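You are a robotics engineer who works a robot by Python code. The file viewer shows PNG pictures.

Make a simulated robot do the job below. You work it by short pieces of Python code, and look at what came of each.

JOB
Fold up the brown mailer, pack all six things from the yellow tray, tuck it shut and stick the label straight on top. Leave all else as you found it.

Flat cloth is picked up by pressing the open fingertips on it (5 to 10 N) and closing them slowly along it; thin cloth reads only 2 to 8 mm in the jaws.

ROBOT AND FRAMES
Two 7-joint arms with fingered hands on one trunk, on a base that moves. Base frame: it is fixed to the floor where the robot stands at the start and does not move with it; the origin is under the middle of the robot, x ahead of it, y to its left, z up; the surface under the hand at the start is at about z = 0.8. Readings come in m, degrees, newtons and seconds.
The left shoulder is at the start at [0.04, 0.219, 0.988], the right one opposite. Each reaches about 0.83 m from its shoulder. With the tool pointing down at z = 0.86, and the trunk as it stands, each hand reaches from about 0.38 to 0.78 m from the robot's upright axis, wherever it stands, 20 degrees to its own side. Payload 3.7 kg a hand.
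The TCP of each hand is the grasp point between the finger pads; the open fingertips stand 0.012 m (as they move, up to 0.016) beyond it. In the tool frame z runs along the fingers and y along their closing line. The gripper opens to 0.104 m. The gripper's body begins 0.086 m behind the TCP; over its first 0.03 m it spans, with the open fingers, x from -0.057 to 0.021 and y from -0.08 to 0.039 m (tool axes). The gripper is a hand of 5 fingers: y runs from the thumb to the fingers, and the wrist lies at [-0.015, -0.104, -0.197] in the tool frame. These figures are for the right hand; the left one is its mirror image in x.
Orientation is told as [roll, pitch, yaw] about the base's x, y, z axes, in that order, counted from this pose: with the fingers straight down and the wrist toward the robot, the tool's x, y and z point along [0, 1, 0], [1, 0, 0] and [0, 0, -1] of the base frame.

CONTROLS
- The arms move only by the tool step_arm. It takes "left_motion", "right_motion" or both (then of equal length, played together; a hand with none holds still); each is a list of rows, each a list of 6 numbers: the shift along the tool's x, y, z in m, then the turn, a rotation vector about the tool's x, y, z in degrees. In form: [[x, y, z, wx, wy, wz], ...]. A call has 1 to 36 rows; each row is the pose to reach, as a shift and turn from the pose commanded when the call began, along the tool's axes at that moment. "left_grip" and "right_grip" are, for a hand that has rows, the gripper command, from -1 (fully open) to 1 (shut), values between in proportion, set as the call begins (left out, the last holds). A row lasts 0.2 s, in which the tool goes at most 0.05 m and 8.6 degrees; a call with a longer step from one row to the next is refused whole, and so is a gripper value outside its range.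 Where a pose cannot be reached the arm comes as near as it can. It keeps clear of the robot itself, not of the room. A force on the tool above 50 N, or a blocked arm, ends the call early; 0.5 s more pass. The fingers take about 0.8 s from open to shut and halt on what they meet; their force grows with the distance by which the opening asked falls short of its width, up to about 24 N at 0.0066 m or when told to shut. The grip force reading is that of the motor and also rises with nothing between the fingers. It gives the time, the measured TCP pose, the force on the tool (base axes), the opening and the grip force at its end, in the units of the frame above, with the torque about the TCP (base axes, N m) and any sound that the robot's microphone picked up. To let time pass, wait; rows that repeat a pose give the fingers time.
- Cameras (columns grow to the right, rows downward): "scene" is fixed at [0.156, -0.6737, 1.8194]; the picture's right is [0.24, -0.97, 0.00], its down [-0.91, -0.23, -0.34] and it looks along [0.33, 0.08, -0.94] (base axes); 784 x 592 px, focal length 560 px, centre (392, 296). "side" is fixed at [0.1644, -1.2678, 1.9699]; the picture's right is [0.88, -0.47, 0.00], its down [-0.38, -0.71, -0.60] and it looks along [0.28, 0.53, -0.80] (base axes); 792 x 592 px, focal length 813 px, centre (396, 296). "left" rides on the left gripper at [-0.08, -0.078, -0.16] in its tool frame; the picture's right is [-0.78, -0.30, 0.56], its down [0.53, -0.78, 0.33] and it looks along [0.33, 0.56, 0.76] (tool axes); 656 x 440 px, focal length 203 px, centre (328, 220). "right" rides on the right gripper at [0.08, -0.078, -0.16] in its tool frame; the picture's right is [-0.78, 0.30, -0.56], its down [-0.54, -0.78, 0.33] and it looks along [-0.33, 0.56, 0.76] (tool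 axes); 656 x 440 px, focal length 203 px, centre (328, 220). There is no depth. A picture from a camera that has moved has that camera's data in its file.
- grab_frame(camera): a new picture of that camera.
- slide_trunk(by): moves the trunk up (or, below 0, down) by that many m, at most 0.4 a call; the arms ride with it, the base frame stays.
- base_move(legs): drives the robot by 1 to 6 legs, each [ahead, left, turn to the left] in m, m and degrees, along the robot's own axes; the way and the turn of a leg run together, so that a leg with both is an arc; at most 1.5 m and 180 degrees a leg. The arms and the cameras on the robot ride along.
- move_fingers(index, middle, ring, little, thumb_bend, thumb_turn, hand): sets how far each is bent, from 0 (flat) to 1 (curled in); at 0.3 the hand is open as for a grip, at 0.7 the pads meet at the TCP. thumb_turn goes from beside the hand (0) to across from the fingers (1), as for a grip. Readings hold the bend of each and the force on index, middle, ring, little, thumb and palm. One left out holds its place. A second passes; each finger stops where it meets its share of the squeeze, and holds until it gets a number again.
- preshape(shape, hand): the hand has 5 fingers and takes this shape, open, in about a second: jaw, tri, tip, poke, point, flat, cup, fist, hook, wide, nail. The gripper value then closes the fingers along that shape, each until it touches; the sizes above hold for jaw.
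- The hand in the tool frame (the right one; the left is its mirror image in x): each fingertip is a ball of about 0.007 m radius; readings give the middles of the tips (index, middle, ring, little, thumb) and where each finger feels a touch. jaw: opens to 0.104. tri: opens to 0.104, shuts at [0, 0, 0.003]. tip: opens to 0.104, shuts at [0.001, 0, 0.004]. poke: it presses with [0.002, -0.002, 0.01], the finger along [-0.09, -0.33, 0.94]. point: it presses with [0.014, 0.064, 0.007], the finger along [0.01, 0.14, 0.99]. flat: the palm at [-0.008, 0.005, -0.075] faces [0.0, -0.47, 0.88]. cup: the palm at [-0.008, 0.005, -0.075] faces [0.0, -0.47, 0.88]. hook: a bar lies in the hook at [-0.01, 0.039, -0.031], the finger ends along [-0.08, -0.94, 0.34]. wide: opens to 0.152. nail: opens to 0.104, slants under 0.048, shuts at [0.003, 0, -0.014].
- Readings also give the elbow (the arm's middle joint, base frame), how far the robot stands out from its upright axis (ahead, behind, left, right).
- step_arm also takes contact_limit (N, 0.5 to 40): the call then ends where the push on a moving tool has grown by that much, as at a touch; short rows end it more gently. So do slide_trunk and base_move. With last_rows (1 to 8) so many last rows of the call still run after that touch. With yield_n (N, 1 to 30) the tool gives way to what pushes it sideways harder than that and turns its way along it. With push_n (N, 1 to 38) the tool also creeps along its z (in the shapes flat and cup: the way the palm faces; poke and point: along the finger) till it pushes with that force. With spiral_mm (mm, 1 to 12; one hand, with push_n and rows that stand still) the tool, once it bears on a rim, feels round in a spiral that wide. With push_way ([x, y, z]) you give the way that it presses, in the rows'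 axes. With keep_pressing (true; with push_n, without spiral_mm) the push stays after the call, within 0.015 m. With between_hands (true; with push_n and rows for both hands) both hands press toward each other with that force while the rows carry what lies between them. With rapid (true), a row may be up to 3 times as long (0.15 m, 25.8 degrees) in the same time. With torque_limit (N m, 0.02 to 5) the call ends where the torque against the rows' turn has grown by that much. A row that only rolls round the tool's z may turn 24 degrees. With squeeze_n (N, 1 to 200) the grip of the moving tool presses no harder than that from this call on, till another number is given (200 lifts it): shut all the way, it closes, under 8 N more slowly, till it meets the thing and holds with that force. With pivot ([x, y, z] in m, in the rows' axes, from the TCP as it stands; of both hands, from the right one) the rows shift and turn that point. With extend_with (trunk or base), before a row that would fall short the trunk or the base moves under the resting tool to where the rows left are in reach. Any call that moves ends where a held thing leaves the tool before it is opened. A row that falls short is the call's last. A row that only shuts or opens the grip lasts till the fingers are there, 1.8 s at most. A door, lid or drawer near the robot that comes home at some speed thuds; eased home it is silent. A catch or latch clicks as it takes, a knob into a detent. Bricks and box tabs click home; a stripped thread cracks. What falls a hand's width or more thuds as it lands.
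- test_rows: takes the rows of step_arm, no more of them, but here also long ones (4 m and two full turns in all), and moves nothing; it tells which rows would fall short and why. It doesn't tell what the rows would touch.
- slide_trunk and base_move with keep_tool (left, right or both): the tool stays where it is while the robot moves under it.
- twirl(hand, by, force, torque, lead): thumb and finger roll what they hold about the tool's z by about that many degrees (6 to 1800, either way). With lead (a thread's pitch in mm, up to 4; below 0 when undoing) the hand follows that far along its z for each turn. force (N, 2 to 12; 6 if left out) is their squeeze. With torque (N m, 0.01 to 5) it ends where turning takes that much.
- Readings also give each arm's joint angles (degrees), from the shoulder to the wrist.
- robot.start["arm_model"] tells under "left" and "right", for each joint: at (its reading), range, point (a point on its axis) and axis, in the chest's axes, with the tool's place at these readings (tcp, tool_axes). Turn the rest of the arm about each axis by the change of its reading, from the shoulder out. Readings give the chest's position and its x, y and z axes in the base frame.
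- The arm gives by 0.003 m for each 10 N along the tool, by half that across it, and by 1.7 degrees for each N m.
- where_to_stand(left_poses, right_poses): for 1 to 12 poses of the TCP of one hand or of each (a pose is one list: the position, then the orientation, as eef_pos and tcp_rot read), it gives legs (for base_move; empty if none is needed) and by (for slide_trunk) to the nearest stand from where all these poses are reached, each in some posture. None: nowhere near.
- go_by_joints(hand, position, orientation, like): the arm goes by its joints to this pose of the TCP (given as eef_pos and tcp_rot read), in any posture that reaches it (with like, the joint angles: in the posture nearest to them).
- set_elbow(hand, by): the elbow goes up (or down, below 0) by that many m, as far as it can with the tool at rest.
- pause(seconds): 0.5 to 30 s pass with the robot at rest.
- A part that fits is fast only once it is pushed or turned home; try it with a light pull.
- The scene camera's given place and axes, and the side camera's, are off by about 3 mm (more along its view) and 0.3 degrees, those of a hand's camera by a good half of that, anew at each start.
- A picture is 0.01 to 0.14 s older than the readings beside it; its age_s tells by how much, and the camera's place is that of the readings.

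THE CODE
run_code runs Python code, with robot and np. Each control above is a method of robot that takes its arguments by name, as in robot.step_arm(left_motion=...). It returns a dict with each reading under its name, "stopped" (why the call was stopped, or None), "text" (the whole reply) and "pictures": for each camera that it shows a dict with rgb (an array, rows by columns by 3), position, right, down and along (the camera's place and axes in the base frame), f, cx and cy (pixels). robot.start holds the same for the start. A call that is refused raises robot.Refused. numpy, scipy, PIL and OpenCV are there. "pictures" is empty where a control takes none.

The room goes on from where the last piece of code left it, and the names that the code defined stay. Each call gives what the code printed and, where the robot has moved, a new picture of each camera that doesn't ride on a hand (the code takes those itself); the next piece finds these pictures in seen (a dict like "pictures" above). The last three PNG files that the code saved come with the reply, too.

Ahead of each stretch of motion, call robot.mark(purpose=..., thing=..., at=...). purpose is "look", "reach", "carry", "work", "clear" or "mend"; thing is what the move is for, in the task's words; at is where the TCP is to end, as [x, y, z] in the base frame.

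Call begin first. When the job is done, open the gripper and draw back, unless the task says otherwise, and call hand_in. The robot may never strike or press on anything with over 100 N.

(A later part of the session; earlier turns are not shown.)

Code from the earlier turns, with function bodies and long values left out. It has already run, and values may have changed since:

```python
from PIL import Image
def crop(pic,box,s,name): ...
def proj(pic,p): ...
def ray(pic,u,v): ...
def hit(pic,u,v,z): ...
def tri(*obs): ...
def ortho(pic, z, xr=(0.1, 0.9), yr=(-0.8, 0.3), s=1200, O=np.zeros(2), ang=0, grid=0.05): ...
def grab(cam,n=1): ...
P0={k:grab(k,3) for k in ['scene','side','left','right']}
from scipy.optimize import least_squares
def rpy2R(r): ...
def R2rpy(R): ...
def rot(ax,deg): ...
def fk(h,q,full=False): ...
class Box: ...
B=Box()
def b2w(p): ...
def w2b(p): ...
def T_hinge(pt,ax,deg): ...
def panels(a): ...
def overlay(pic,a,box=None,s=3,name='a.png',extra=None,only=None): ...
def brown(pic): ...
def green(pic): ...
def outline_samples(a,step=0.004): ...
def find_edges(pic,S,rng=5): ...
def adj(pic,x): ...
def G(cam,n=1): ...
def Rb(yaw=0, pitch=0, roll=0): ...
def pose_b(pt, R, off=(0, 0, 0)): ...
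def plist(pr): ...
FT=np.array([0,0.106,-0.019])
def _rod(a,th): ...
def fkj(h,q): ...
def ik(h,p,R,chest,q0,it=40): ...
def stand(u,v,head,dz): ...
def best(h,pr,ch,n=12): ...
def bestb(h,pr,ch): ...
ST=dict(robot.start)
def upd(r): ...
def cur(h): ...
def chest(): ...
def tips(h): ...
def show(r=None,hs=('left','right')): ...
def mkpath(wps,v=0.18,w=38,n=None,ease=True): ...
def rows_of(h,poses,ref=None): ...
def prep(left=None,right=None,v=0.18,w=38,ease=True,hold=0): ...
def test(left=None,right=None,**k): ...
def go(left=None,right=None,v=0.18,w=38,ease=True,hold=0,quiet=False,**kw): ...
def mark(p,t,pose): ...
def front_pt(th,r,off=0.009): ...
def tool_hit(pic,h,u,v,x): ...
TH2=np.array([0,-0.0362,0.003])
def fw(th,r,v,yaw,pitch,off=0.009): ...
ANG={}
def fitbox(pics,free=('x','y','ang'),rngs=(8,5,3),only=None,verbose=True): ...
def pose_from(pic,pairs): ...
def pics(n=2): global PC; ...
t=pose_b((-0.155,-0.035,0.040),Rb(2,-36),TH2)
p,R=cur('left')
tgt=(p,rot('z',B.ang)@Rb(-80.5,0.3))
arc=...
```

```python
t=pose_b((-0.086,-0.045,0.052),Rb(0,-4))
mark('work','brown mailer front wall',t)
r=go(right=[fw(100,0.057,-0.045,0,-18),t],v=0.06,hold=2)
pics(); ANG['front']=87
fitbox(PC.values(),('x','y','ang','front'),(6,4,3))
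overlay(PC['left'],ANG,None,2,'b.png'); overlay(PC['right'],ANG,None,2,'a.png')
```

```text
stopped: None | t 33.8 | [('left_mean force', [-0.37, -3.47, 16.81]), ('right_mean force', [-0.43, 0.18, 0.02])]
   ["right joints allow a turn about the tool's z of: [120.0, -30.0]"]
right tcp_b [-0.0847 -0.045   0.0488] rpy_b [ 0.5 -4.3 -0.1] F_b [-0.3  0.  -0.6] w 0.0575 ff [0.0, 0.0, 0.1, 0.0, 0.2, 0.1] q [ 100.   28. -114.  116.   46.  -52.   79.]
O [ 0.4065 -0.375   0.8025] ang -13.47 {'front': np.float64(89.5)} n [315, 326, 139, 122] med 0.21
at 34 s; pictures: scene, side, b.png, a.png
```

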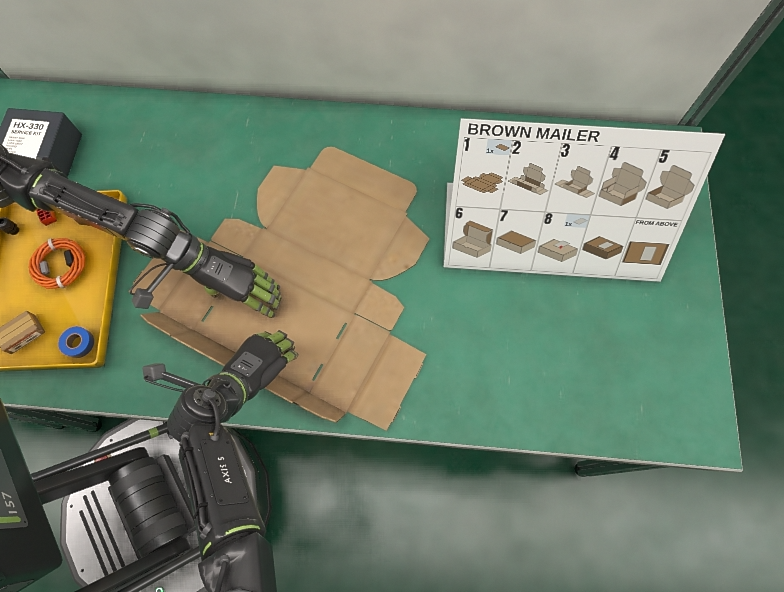

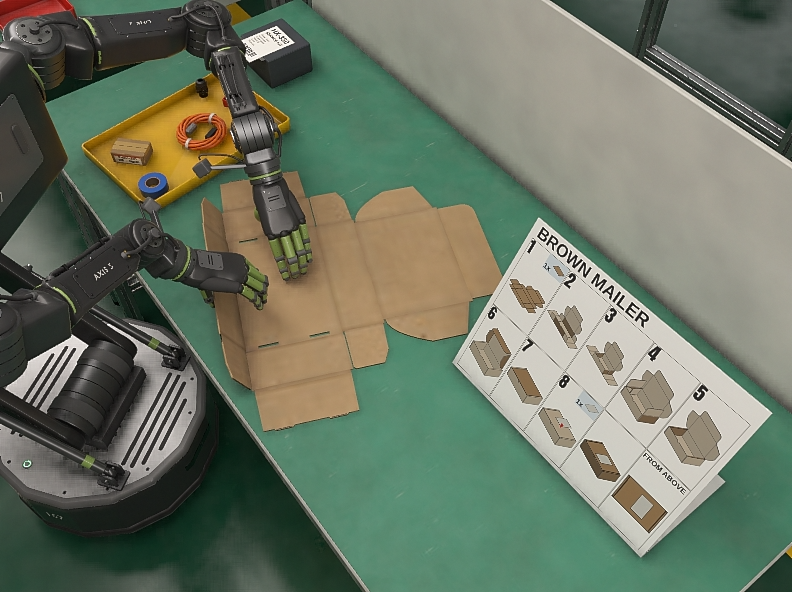

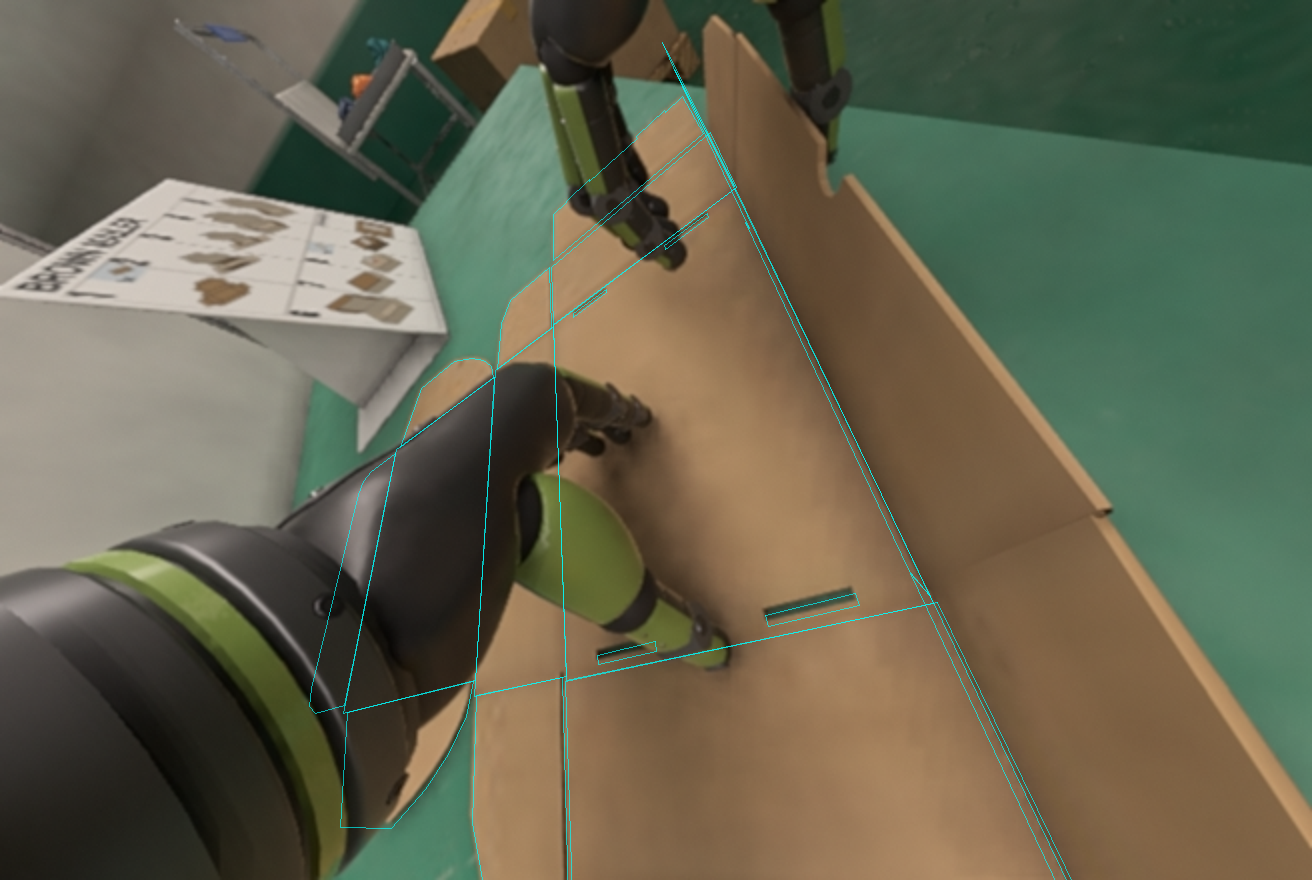

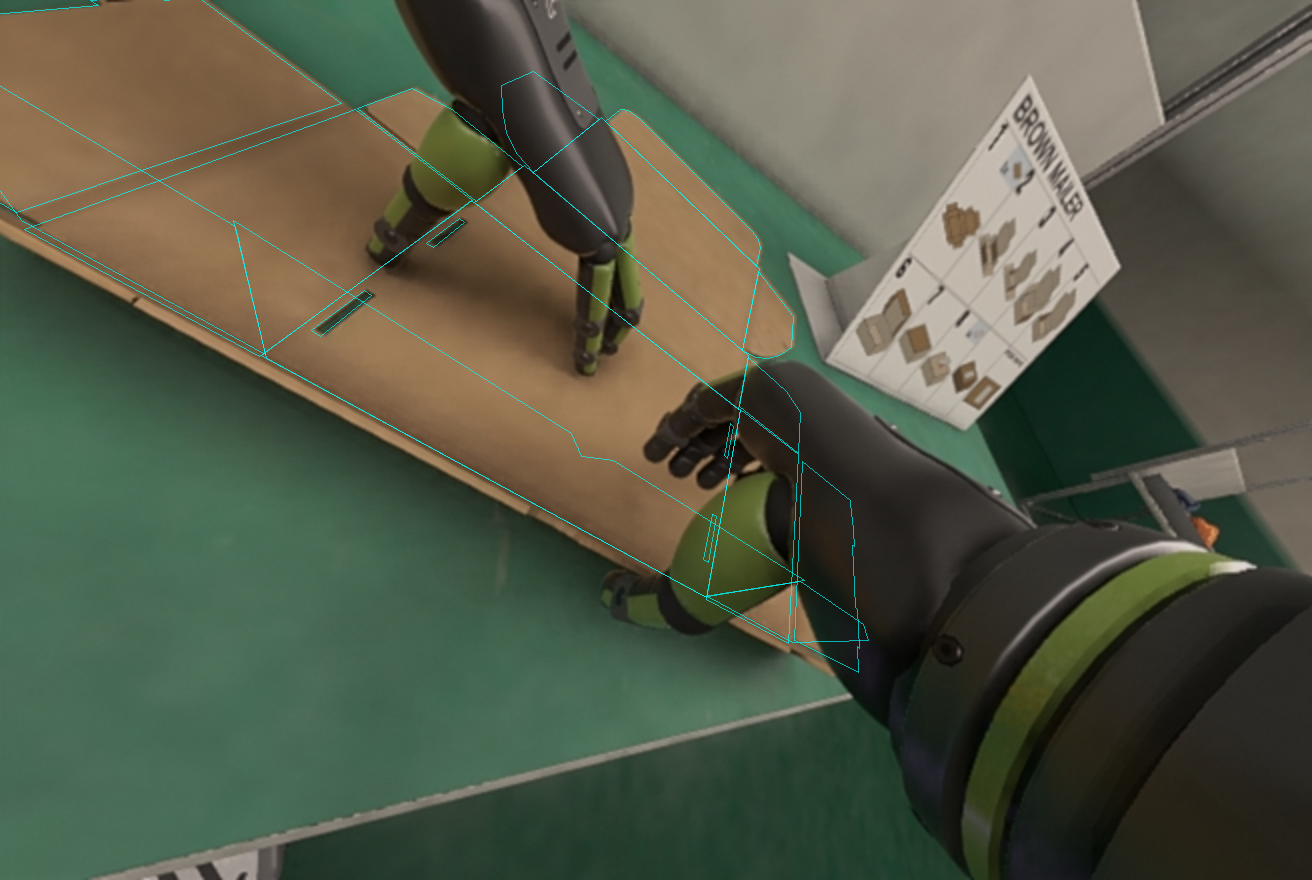

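```python
ANG['front']=62; fitbox(PC.values(),('x','y','ang','front'),(6,4,3))
arc=[fw(th,0.058,-0.045,0,pt) for th,pt in[(80,-12),(100,-16),(127,-16)]]
mark('work','brown mailer front wall',arc[-1])
r=go(right=arc,v=0.06,hold=3); print(ST['right_touch'],tips('right')[4],r['right_mean force'])
B0=(np.array([0.3866,-0.3569,0.8025]),-23.9)
def pose_f(fr,pt,R,off=(0,0,0)):
    Rw=rot('z',fr[1])@R
    return fr[0]+rot('z',fr[1])@np.array(pt,float)-Rw@np.array(off,float),Rw
Lw=pose_f(B0,(0.22,0.26,0.075),Rb(-72,-18),FT)
L1=pose_b((0.02,0.085,0.05),Rb(-80,-1))
test(left=[L1,Lw])
```

```text
O [ 0.4067 -0.375   0.8025] ang -13.51 {'front': np.float64(62.7)} n [397, 407, 185, 135] med 0.26
stopped: None | t 35.9 | [('left_mean force', [-0.46, -3.53, 16.94]), ('right_mean force', [-3.89, 0.87, 0.66])]
   ["right joints allow a turn about the tool's z of: [130.0, -50.0]"]
right tcp_b [-0.0238 -0.045   0.0647] rpy_b [ -0.4 -15.6   0.2] F_b [-3.8  0.5  0.8] w 0.0566 ff [0.1, 0.0, 0.0, 0.1, 3.6, 0.0] q [  96.   25. -111.  109.   32.  -49.   84.]
[None, None, None, None, [-0.0006, -0.0315, 0.008]] [-0.05698751 -0.04596725  0.05191094] [-3.89, 0.87, 0.66]
12 rows: every row is in reach
left fingertips at the last pose, as now bent (base frame): [[0.69, -0.164, 0.836], [0.707, -0.166, 0.835], [0.724, -0.168, 0.839], [0.739, -0.16, 0.855], [0.706, -0.054, 0.806]]
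at 37 s; pictures: scene, side
```

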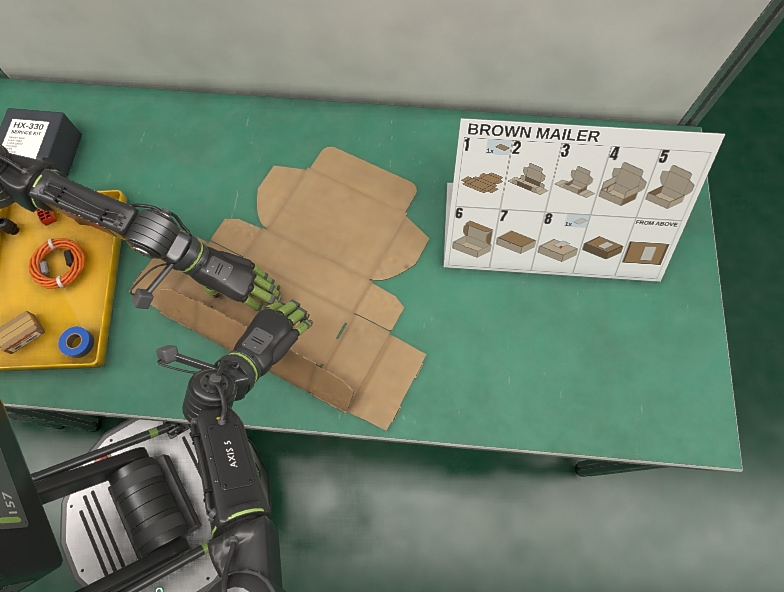

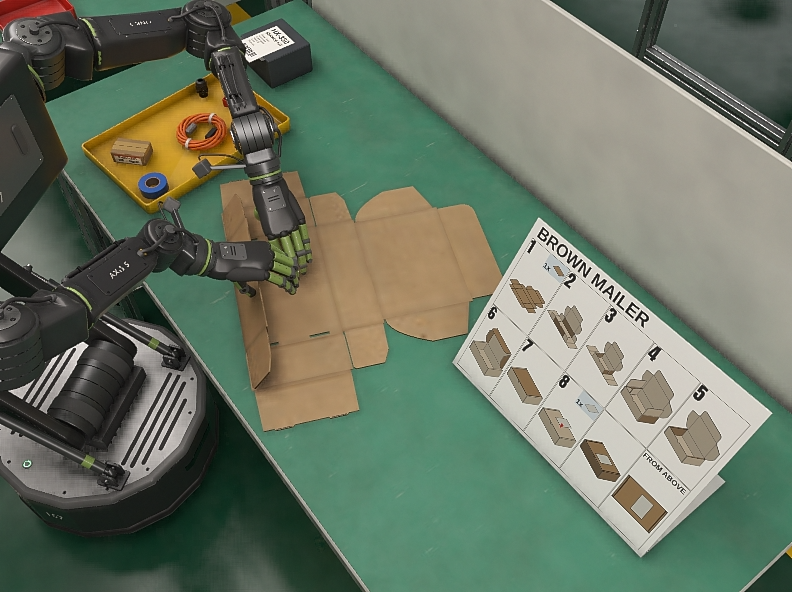

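```python
Lw=pose_f(B0,(0.21,0.25,0.11),Rb(-72,-14),FT)
mark('clear','brown mailer',Lw)
r=go(left=[L1,Lw],v=0.16); show(hs=('right',)); print(ST['right_touch'],tips('right')[4])
pics(); ANG['front']=125
fitbox(PC.values(),('x','y','ang'),(8,5,3),only=['lid','tuck','dL','dR','ebL','ebR','iL','iR'])
overlay(PC['left'],ANG,None,2,'b.png'); overlay(PC['right'],ANG,None,2,'a.png')
```

```text
stopped: None | t 40.9 | []
   ["left joints allow a turn about the tool's z of: [30.0, -210.0]"]
left tcp_b [0.2115 0.3224 0.0639] rpy_b [ -0.5 -11.6 -81.9] F_b [-0.6 -0.8 -0.3] w 0.1039 ff [0.1, 0.0, 0.0, 0.0, 0.0, 0.1] q [ 65.  67. -64.  58. 126. -69. -73.]
right tcp_b [-0.0217 -0.0433  0.0646] rpy_b [ -0.2 -15.6   0.1] F_b [-2.7 -0.6  2.6] w 0.0575 ff [0.1, 0.2, 0.0, 0.0, 2.9, 0.1] q [  96.   25. -111.  109.   32.  -49.   84.]
[None, None, None, None, [0.0002, -0.0324, 0.0077]] [-0.05719959 -0.04354806  0.0520814 ]
O [ 0.4081 -0.3752  0.8025] ang -13.35 {'front': 125} n [354, 342, 216, 201] med 0.17
at 41 s; pictures: scene, side, b.png, a.png
```

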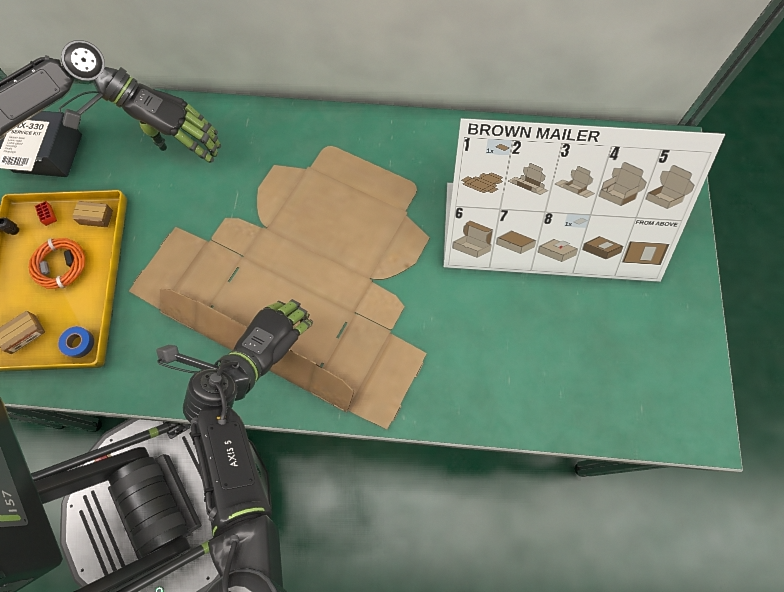

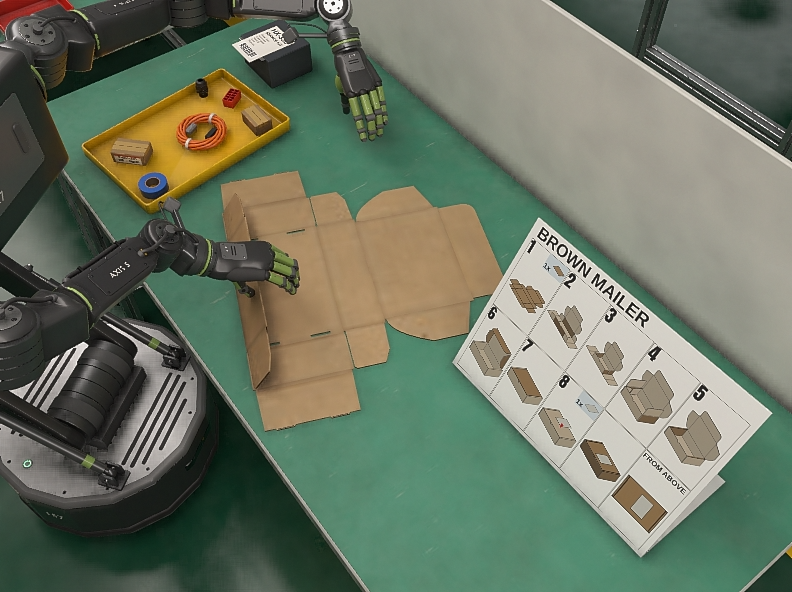

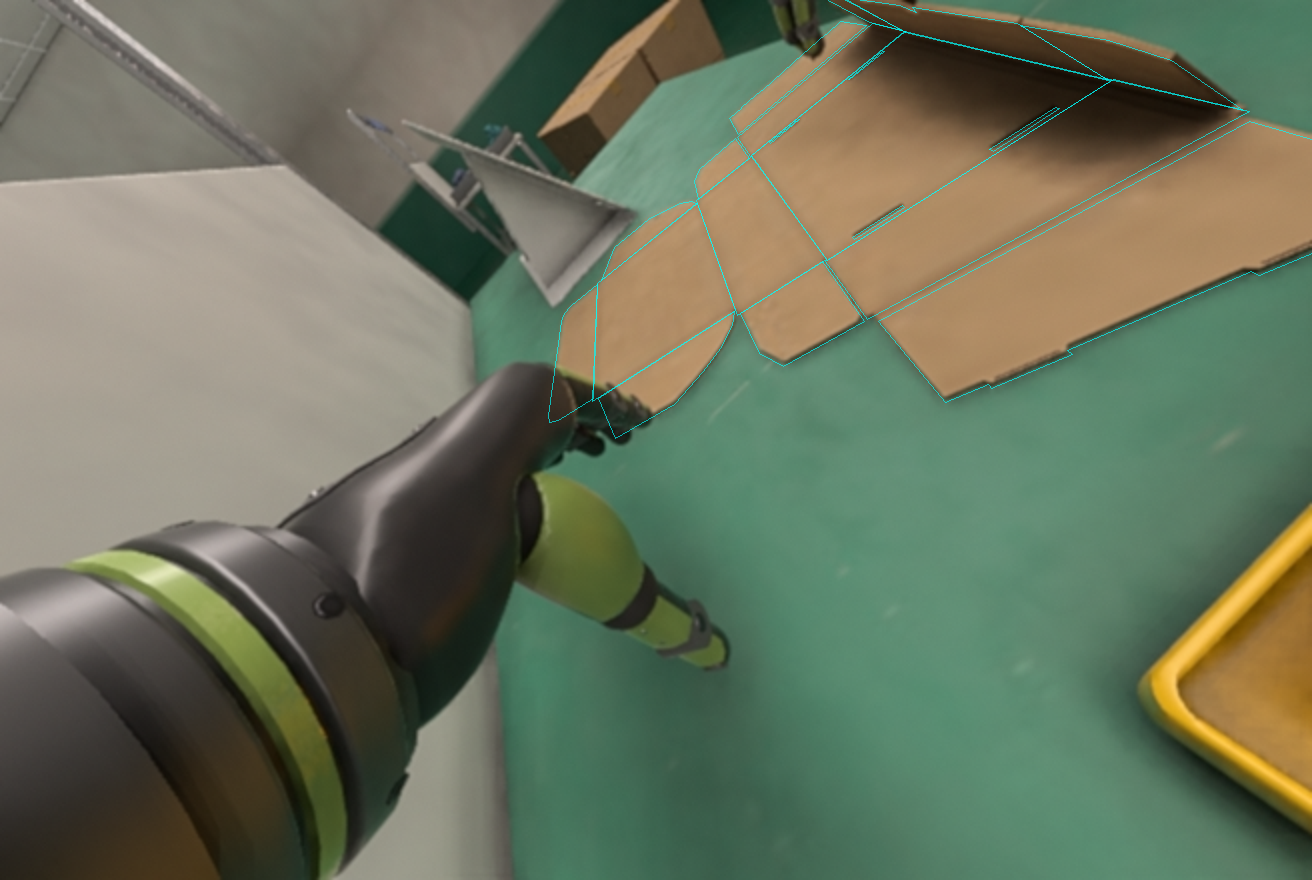

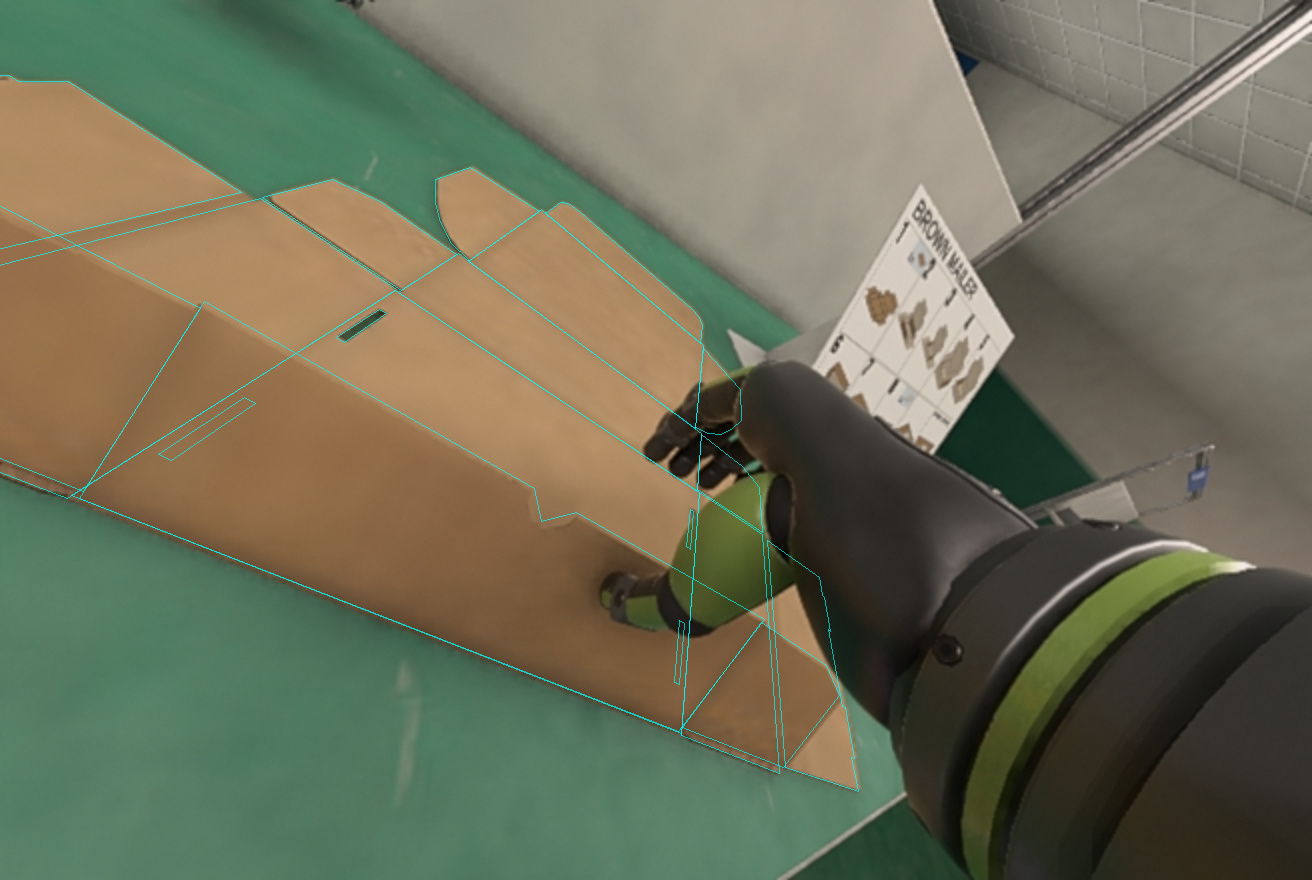

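```python
arc=[fw(th,0.058,-0.044,0,pt,off=0.010) for th,pt in[(140,-14),(155,-11),(170,-8)]]
mark('work','brown mailer front wall',arc[-1])
r=go(right=arc,v=0.04,hold=4); print(ST['right_touch'],tips('right')[4],r['right_mean force'])
pics(); ANG['front']=170
fitbox(PC.values(),('x','y','ang'),(8,5,3),only=['lid','tuck','dL','dR','ebL','ebR','iL','iR'])
overlay(PC['left'],ANG,(300,0,656,220),4,'b.png'); overlay(PC['right'],ANG,None,2,'a.png')
```

```text
stopped: None | t 43.7 | [('left_mean force', [0.01, 0.22, -0.08]), ('right_mean force', [-12.62, 1.65, 29.83])]
   ["right joints allow a turn about the tool's z of: [130.0, -20.0]"]
right tcp_b [ 0.0014 -0.0427  0.0427] rpy_b [-0.4 -6.5  0.2] F_b [-15.4  -2.1  28.2] w 0.0607 ff [0.0, 0.0, 0.1, 0.0, 31.6, 0.1] q [  98.   16. -115.   94.   51.  -43.   72.]
[None, None, None, None, [-0.003, -0.0421, 0.0085]] [-0.03908517 -0.04384667  0.03527235] [-12.62, 1.65, 29.83]
O [ 0.4117 -0.3762  0.8025] ang -13.04 {'front': 170} n [352, 26, 24, 0] med 0.14
at 46 s; pictures: scene, side, b.png, a.png
```

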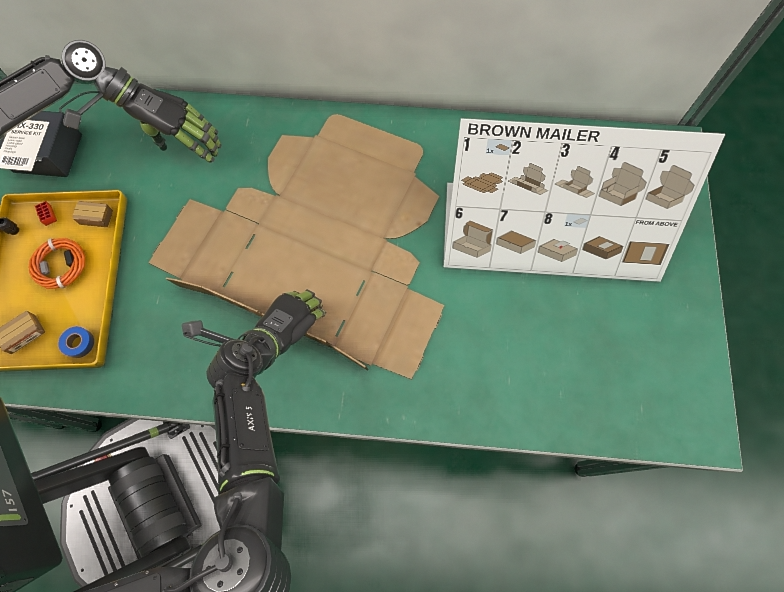

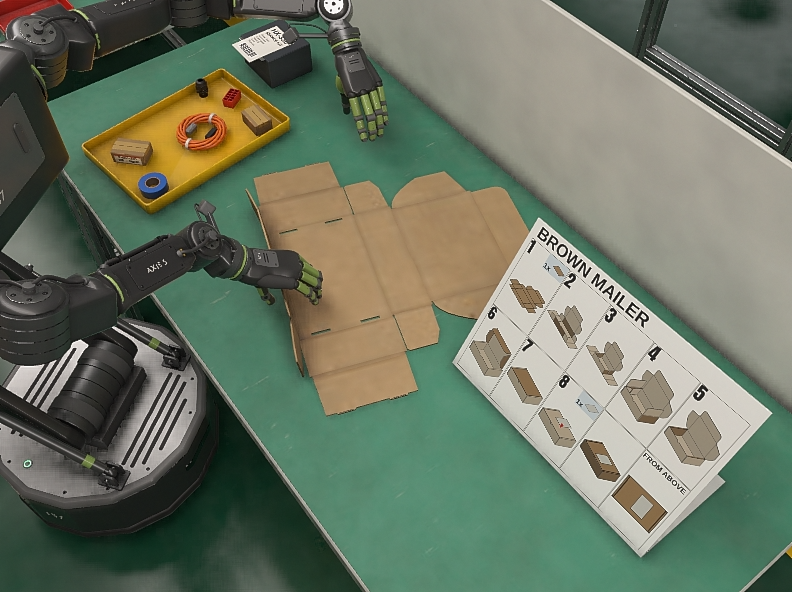

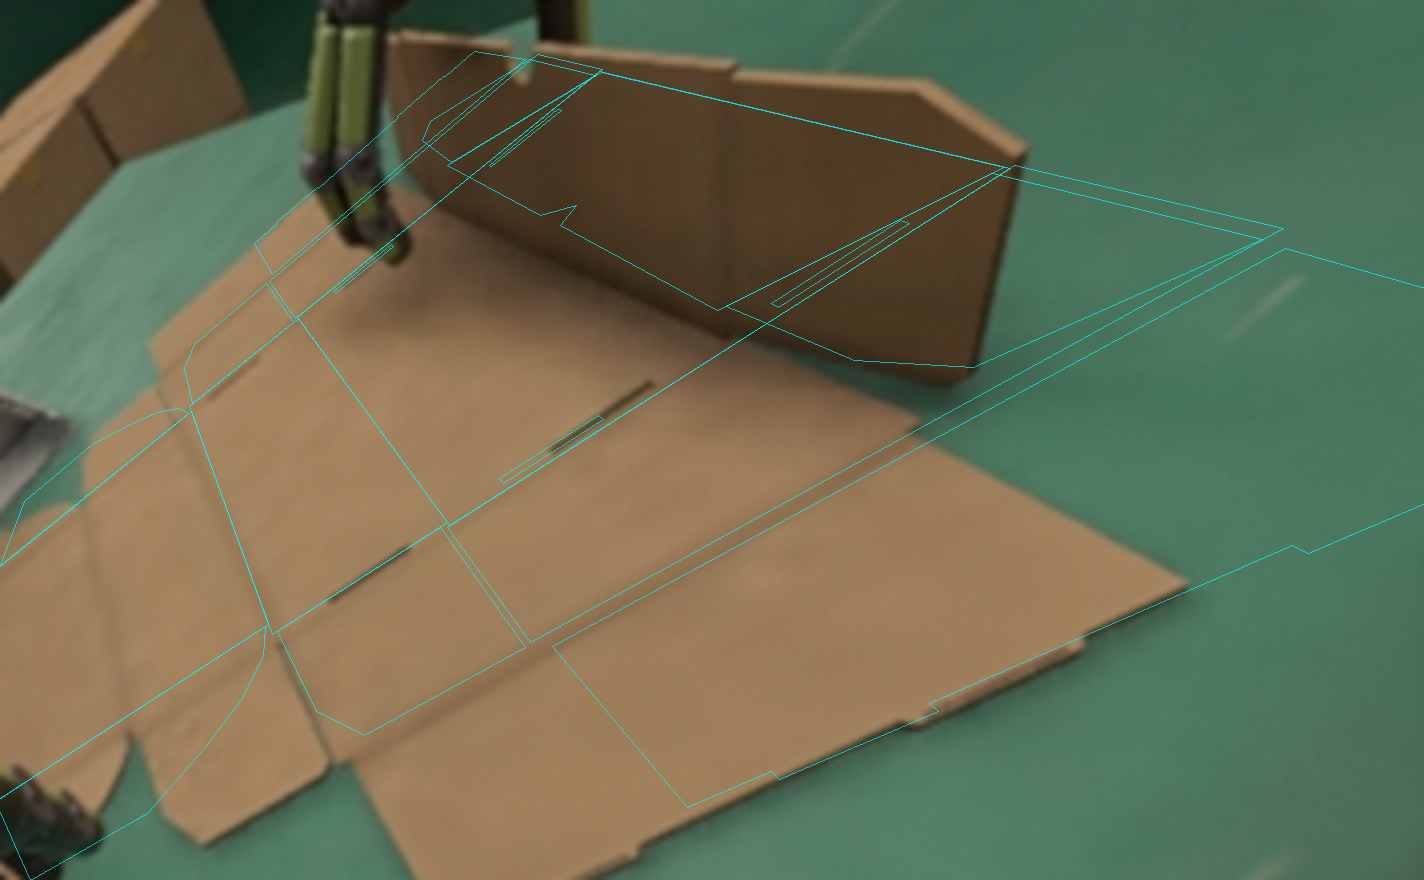

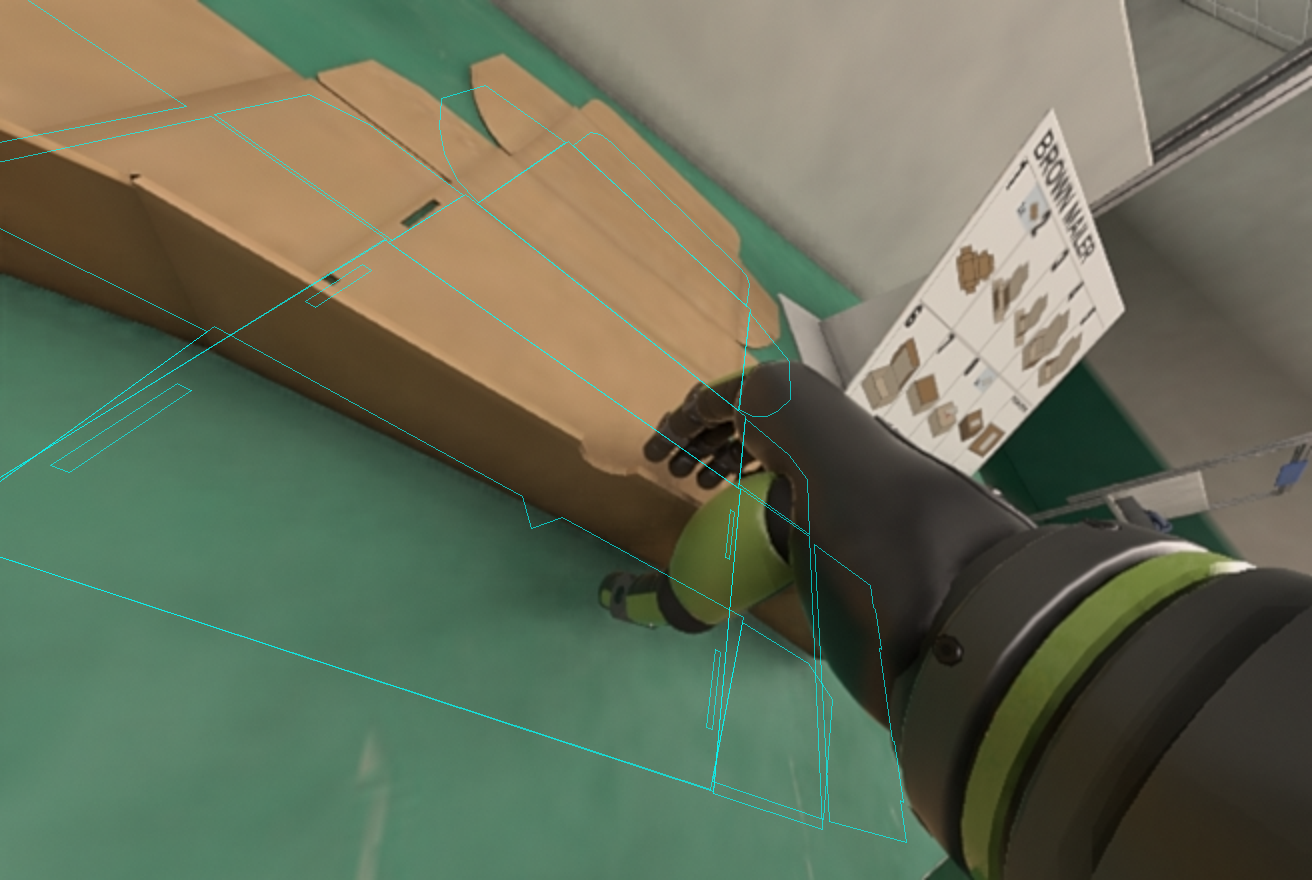

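```python
r=upd(robot.grab_frame(camera='scene')); pics(); show()
pose_from(PC['scene'],[((0.0785,-0.284),(443,306)),((-0.0785,-0.284),(413,378)),((0.294,0.184),(283,136)),((-0.0785,0.284),(149,262))])
ANG['front']=78
fitbox(PC.values(),('x','y','ang','front'),(8,5,3))
overlay(PC['left'],ANG,(300,0,656,220),4,'b.png'); overlay(PC['right'],ANG,None,2,'a.png')
d=np.abs(PC['scene']['rgb'].astype(int)-P0['scene']['rgb']).max(2); Image.fromarray(np.clip(d*3,0,255).astype(np.uint8)).save('c.png')
show(); print(tips('right'))
```

```text
left tcp_b [0.2058 0.3219 0.0649] rpy_b [ -0.3 -11.6 -82.5] F_b [ 0.1  0.1 -0.3] w 0.1039 ff [0.0, 0.0, 0.1, 0.0, 0.0, 0.0] q [ 65.  66. -64.  57. 126. -69. -73.]
right tcp_b [-0.0025 -0.0424  0.0427] rpy_b [-0.4 -6.5 -0.1] F_b [-15.4  -2.   28.2] w 0.0607 ff [0.0, 0.0, 0.1, 0.0, 31.6, 0.1] q [  98.   16. -115.   94.   51.  -43.   72.]
O [ 0.4906 -0.3881  0.8025] ang -9.93 {'front': np.float64(78.2)} n [401, 318, 179, 190] med 0.24
left tcp_b [0.1432 0.3083 0.0649] rpy_b [ -0.3 -11.6 -85.6] F_b [ 0.1  0.1 -0.3] w 0.1039 ff [0.0, 0.0, 0.1, 0.0, 0.0, 0.0] q [ 65.  66. -64.  57. 126. -69. -73.]
right tcp_b [-0.0847 -0.0442  0.0427] rpy_b [-0.4 -6.5 -3.2] F_b [-15.5  -1.2  28.2] w 0.0607 ff [0.0, 0.0, 0.1, 0.0, 31.6, 0.1] q [  98.   16. -115.   94.   51.  -43.   72.]
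[[-0.04893893 -0.04016053  0.04227153]
 [-0.04895795 -0.05718168  0.04299942]
 [-0.04980548 -0.07282976  0.04723847]
 [-0.05042351 -0.08813556  0.05934963]
 [-0.1252055  -0.04293028  0.03527235]]
at 46 s; pictures: b.png, a.png, c.png
```

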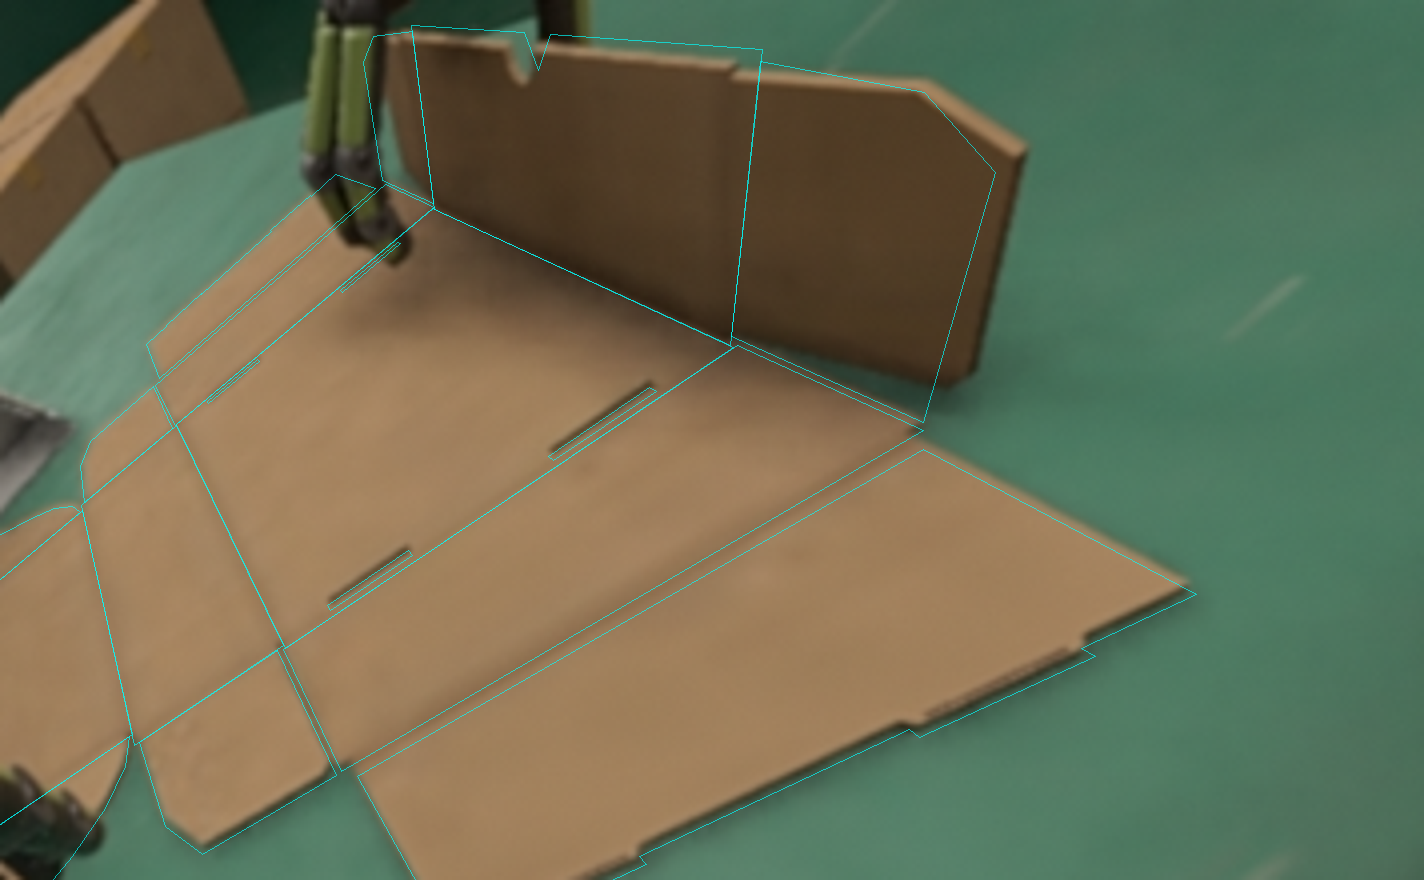

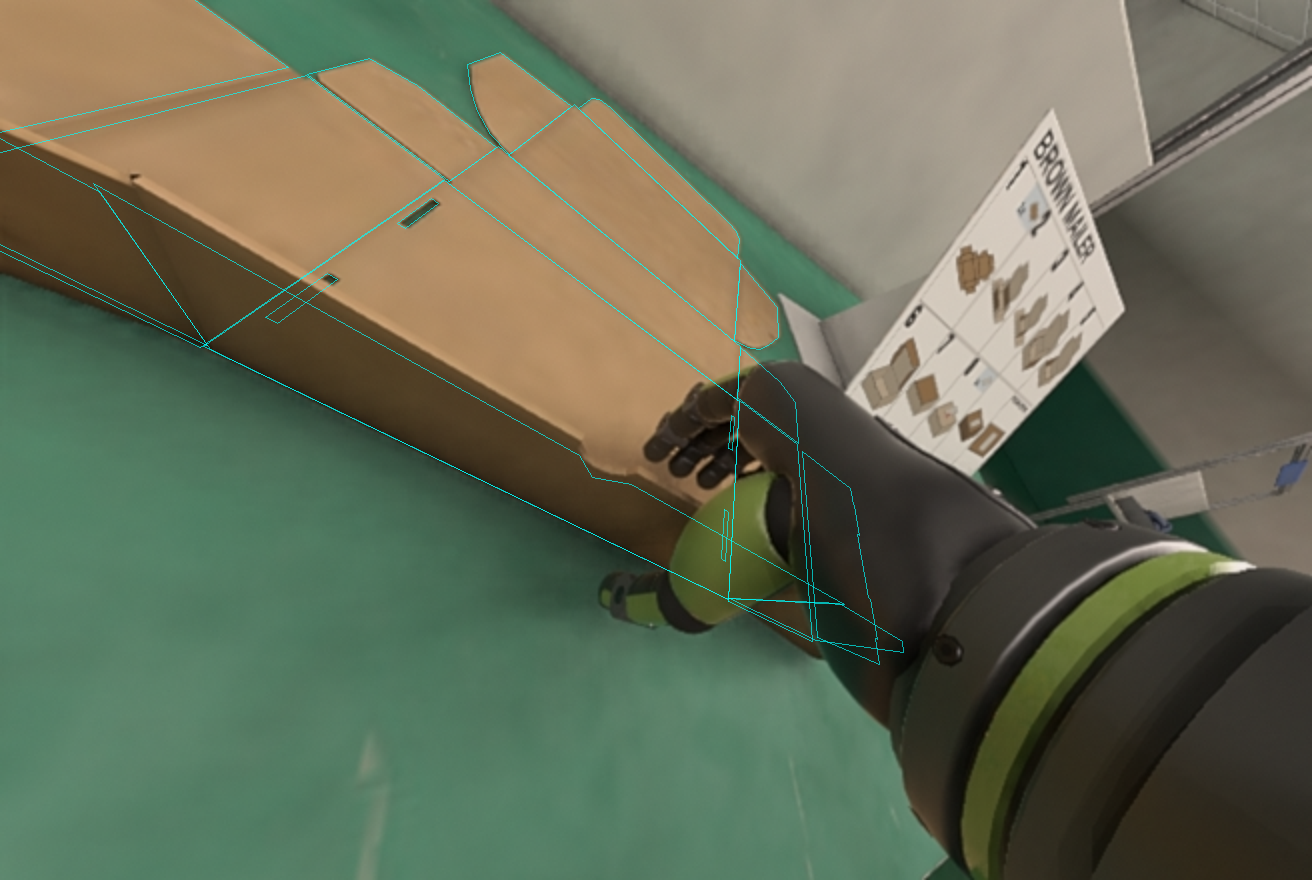

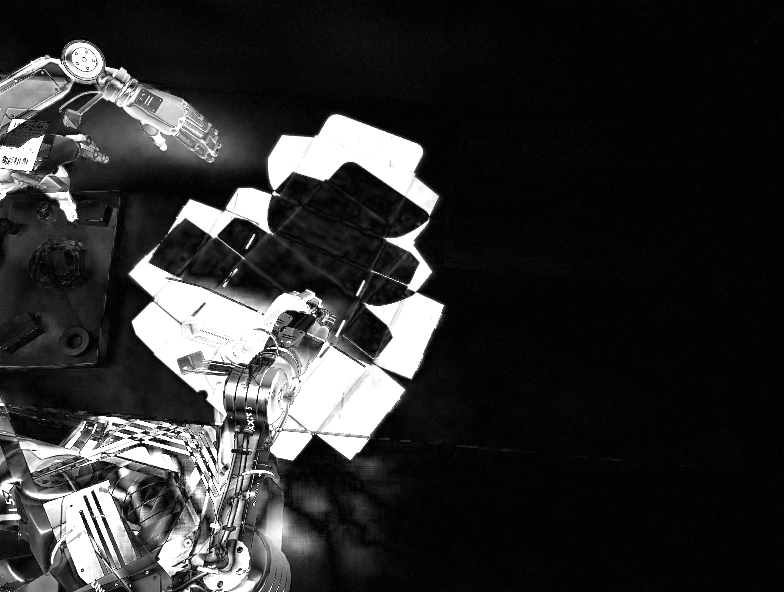

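```python
def fitpts(obs,free,verbose=True):
    # obs: (pic,panel,vertex index,(u,v))
    def put(x):
        for k,v in zip(free,x):
            if k=='x':B.O[0]=v/500
            elif k=='y':B.O[1]=v/500
            elif k=='ang':B.ang=v
            else: ANG[k]=v
    x0=np.array([{'x':B.O[0]*500,'y':B.O[1]*500,'ang':B.ang}.get(k,ANG.get(k,0)) for k in free],float)
    def f(x):
        put(x); pl=panels(ANG); return np.r_[np.concatenate([proj(pic,b2w(pl[k][i]))-uv for pic,k,i,uv in obs]),(x-x0)*0.003]
    s=least_squares(f,x0); put(s.x)
    if verbose: print({k:round(float(v),1) for k,v in zip(free,s.x)},np.round(s.fun[:-len(free)],1))
fitbox(PC.values(),('x','y','ang'),(5,3),only=['lid','tuck','dL','dR','ebL','ebR','iL','iR'])
L,Rr=PC['left'],PC['right']
obs=[(L,'front',5,(483.7,16.3)),(L,'efL',3,(531.2,20.5)),(L,'efL',2,(555.5,37.5)),(L,'efL',1,(540,98)),(L,'front',3,(430.5,21)),(Rr,'front',5,(67.5,89)),(Rr,'front',4,(291.5,218))]
fitpts(obs,('front','efL'))
print(tri((L,483.7,16.3),(Rr,67.5,89))[1],w2b(tri((L,483.7,16.3),(Rr,67.5,89))[0]))
overlay(PC['left'],ANG,(360,0,600,130),6,'b.png'); overlay(PC['scene'],ANG,(140,240,440,400),5,'a.png');overlay(PC['side'],ANG,(220,160,380,420),5,'c.png')
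r=upd(robot.pause(seconds=0.5)); show(r); print(tips('right'))
```

```text
O [ 0.4907 -0.3881  0.8025] ang -9.92 {'front': np.float64(78.2)} n [352, 290, 169, 190] med 0.23
{'front': 83.7, 'efL': -7.8} [-0.8  0.7  0.5  1.5 -0.   0.9  2.1  1.4 -0.1 -0.7 -3.6 -5.6  2.3  0.2]
[array([-0.4,  0.1]), array([-1.,  0.])] [-0.09368413  0.12414697  0.07439658]
stopped: None | t 46.5 | [('left_mean force', [-0.1, -0.08, 0.06]), ('right_mean force', [0.14, -0.25, -0.06])]
left tcp_b [0.1458 0.3078 0.0627] rpy_b [ -0.5 -11.6 -85.5] F_b [0.2 0.5 0. ] w 0.1039 ff [0.0, 0.0, 0.0, 0.0, 0.0, 0.0] q [ 65.  67. -64.  58. 126. -69. -73.]
right tcp_b [-0.0777 -0.0471  0.029 ] rpy_b [-0.3 -8.2 -3.4] F_b [ 0.5 -0.2 -0.3] w 0.058 ff [0.0, 0.0, 0.0, 0.1, 0.0, 0.0] q [  95.   17. -114.   95.   45.  -43.   75.]
[[-0.04190539 -0.04320153  0.02963449]
 [-0.04200207 -0.06022252  0.0303601 ]
 [-0.0430267  -0.07586765  0.03457081]
 [-0.04405474 -0.09117115  0.046657  ]
 [-0.11259003 -0.04654186  0.02014056]]
at 47 s; pictures: scene, side, b.png, a.png, c.png
```

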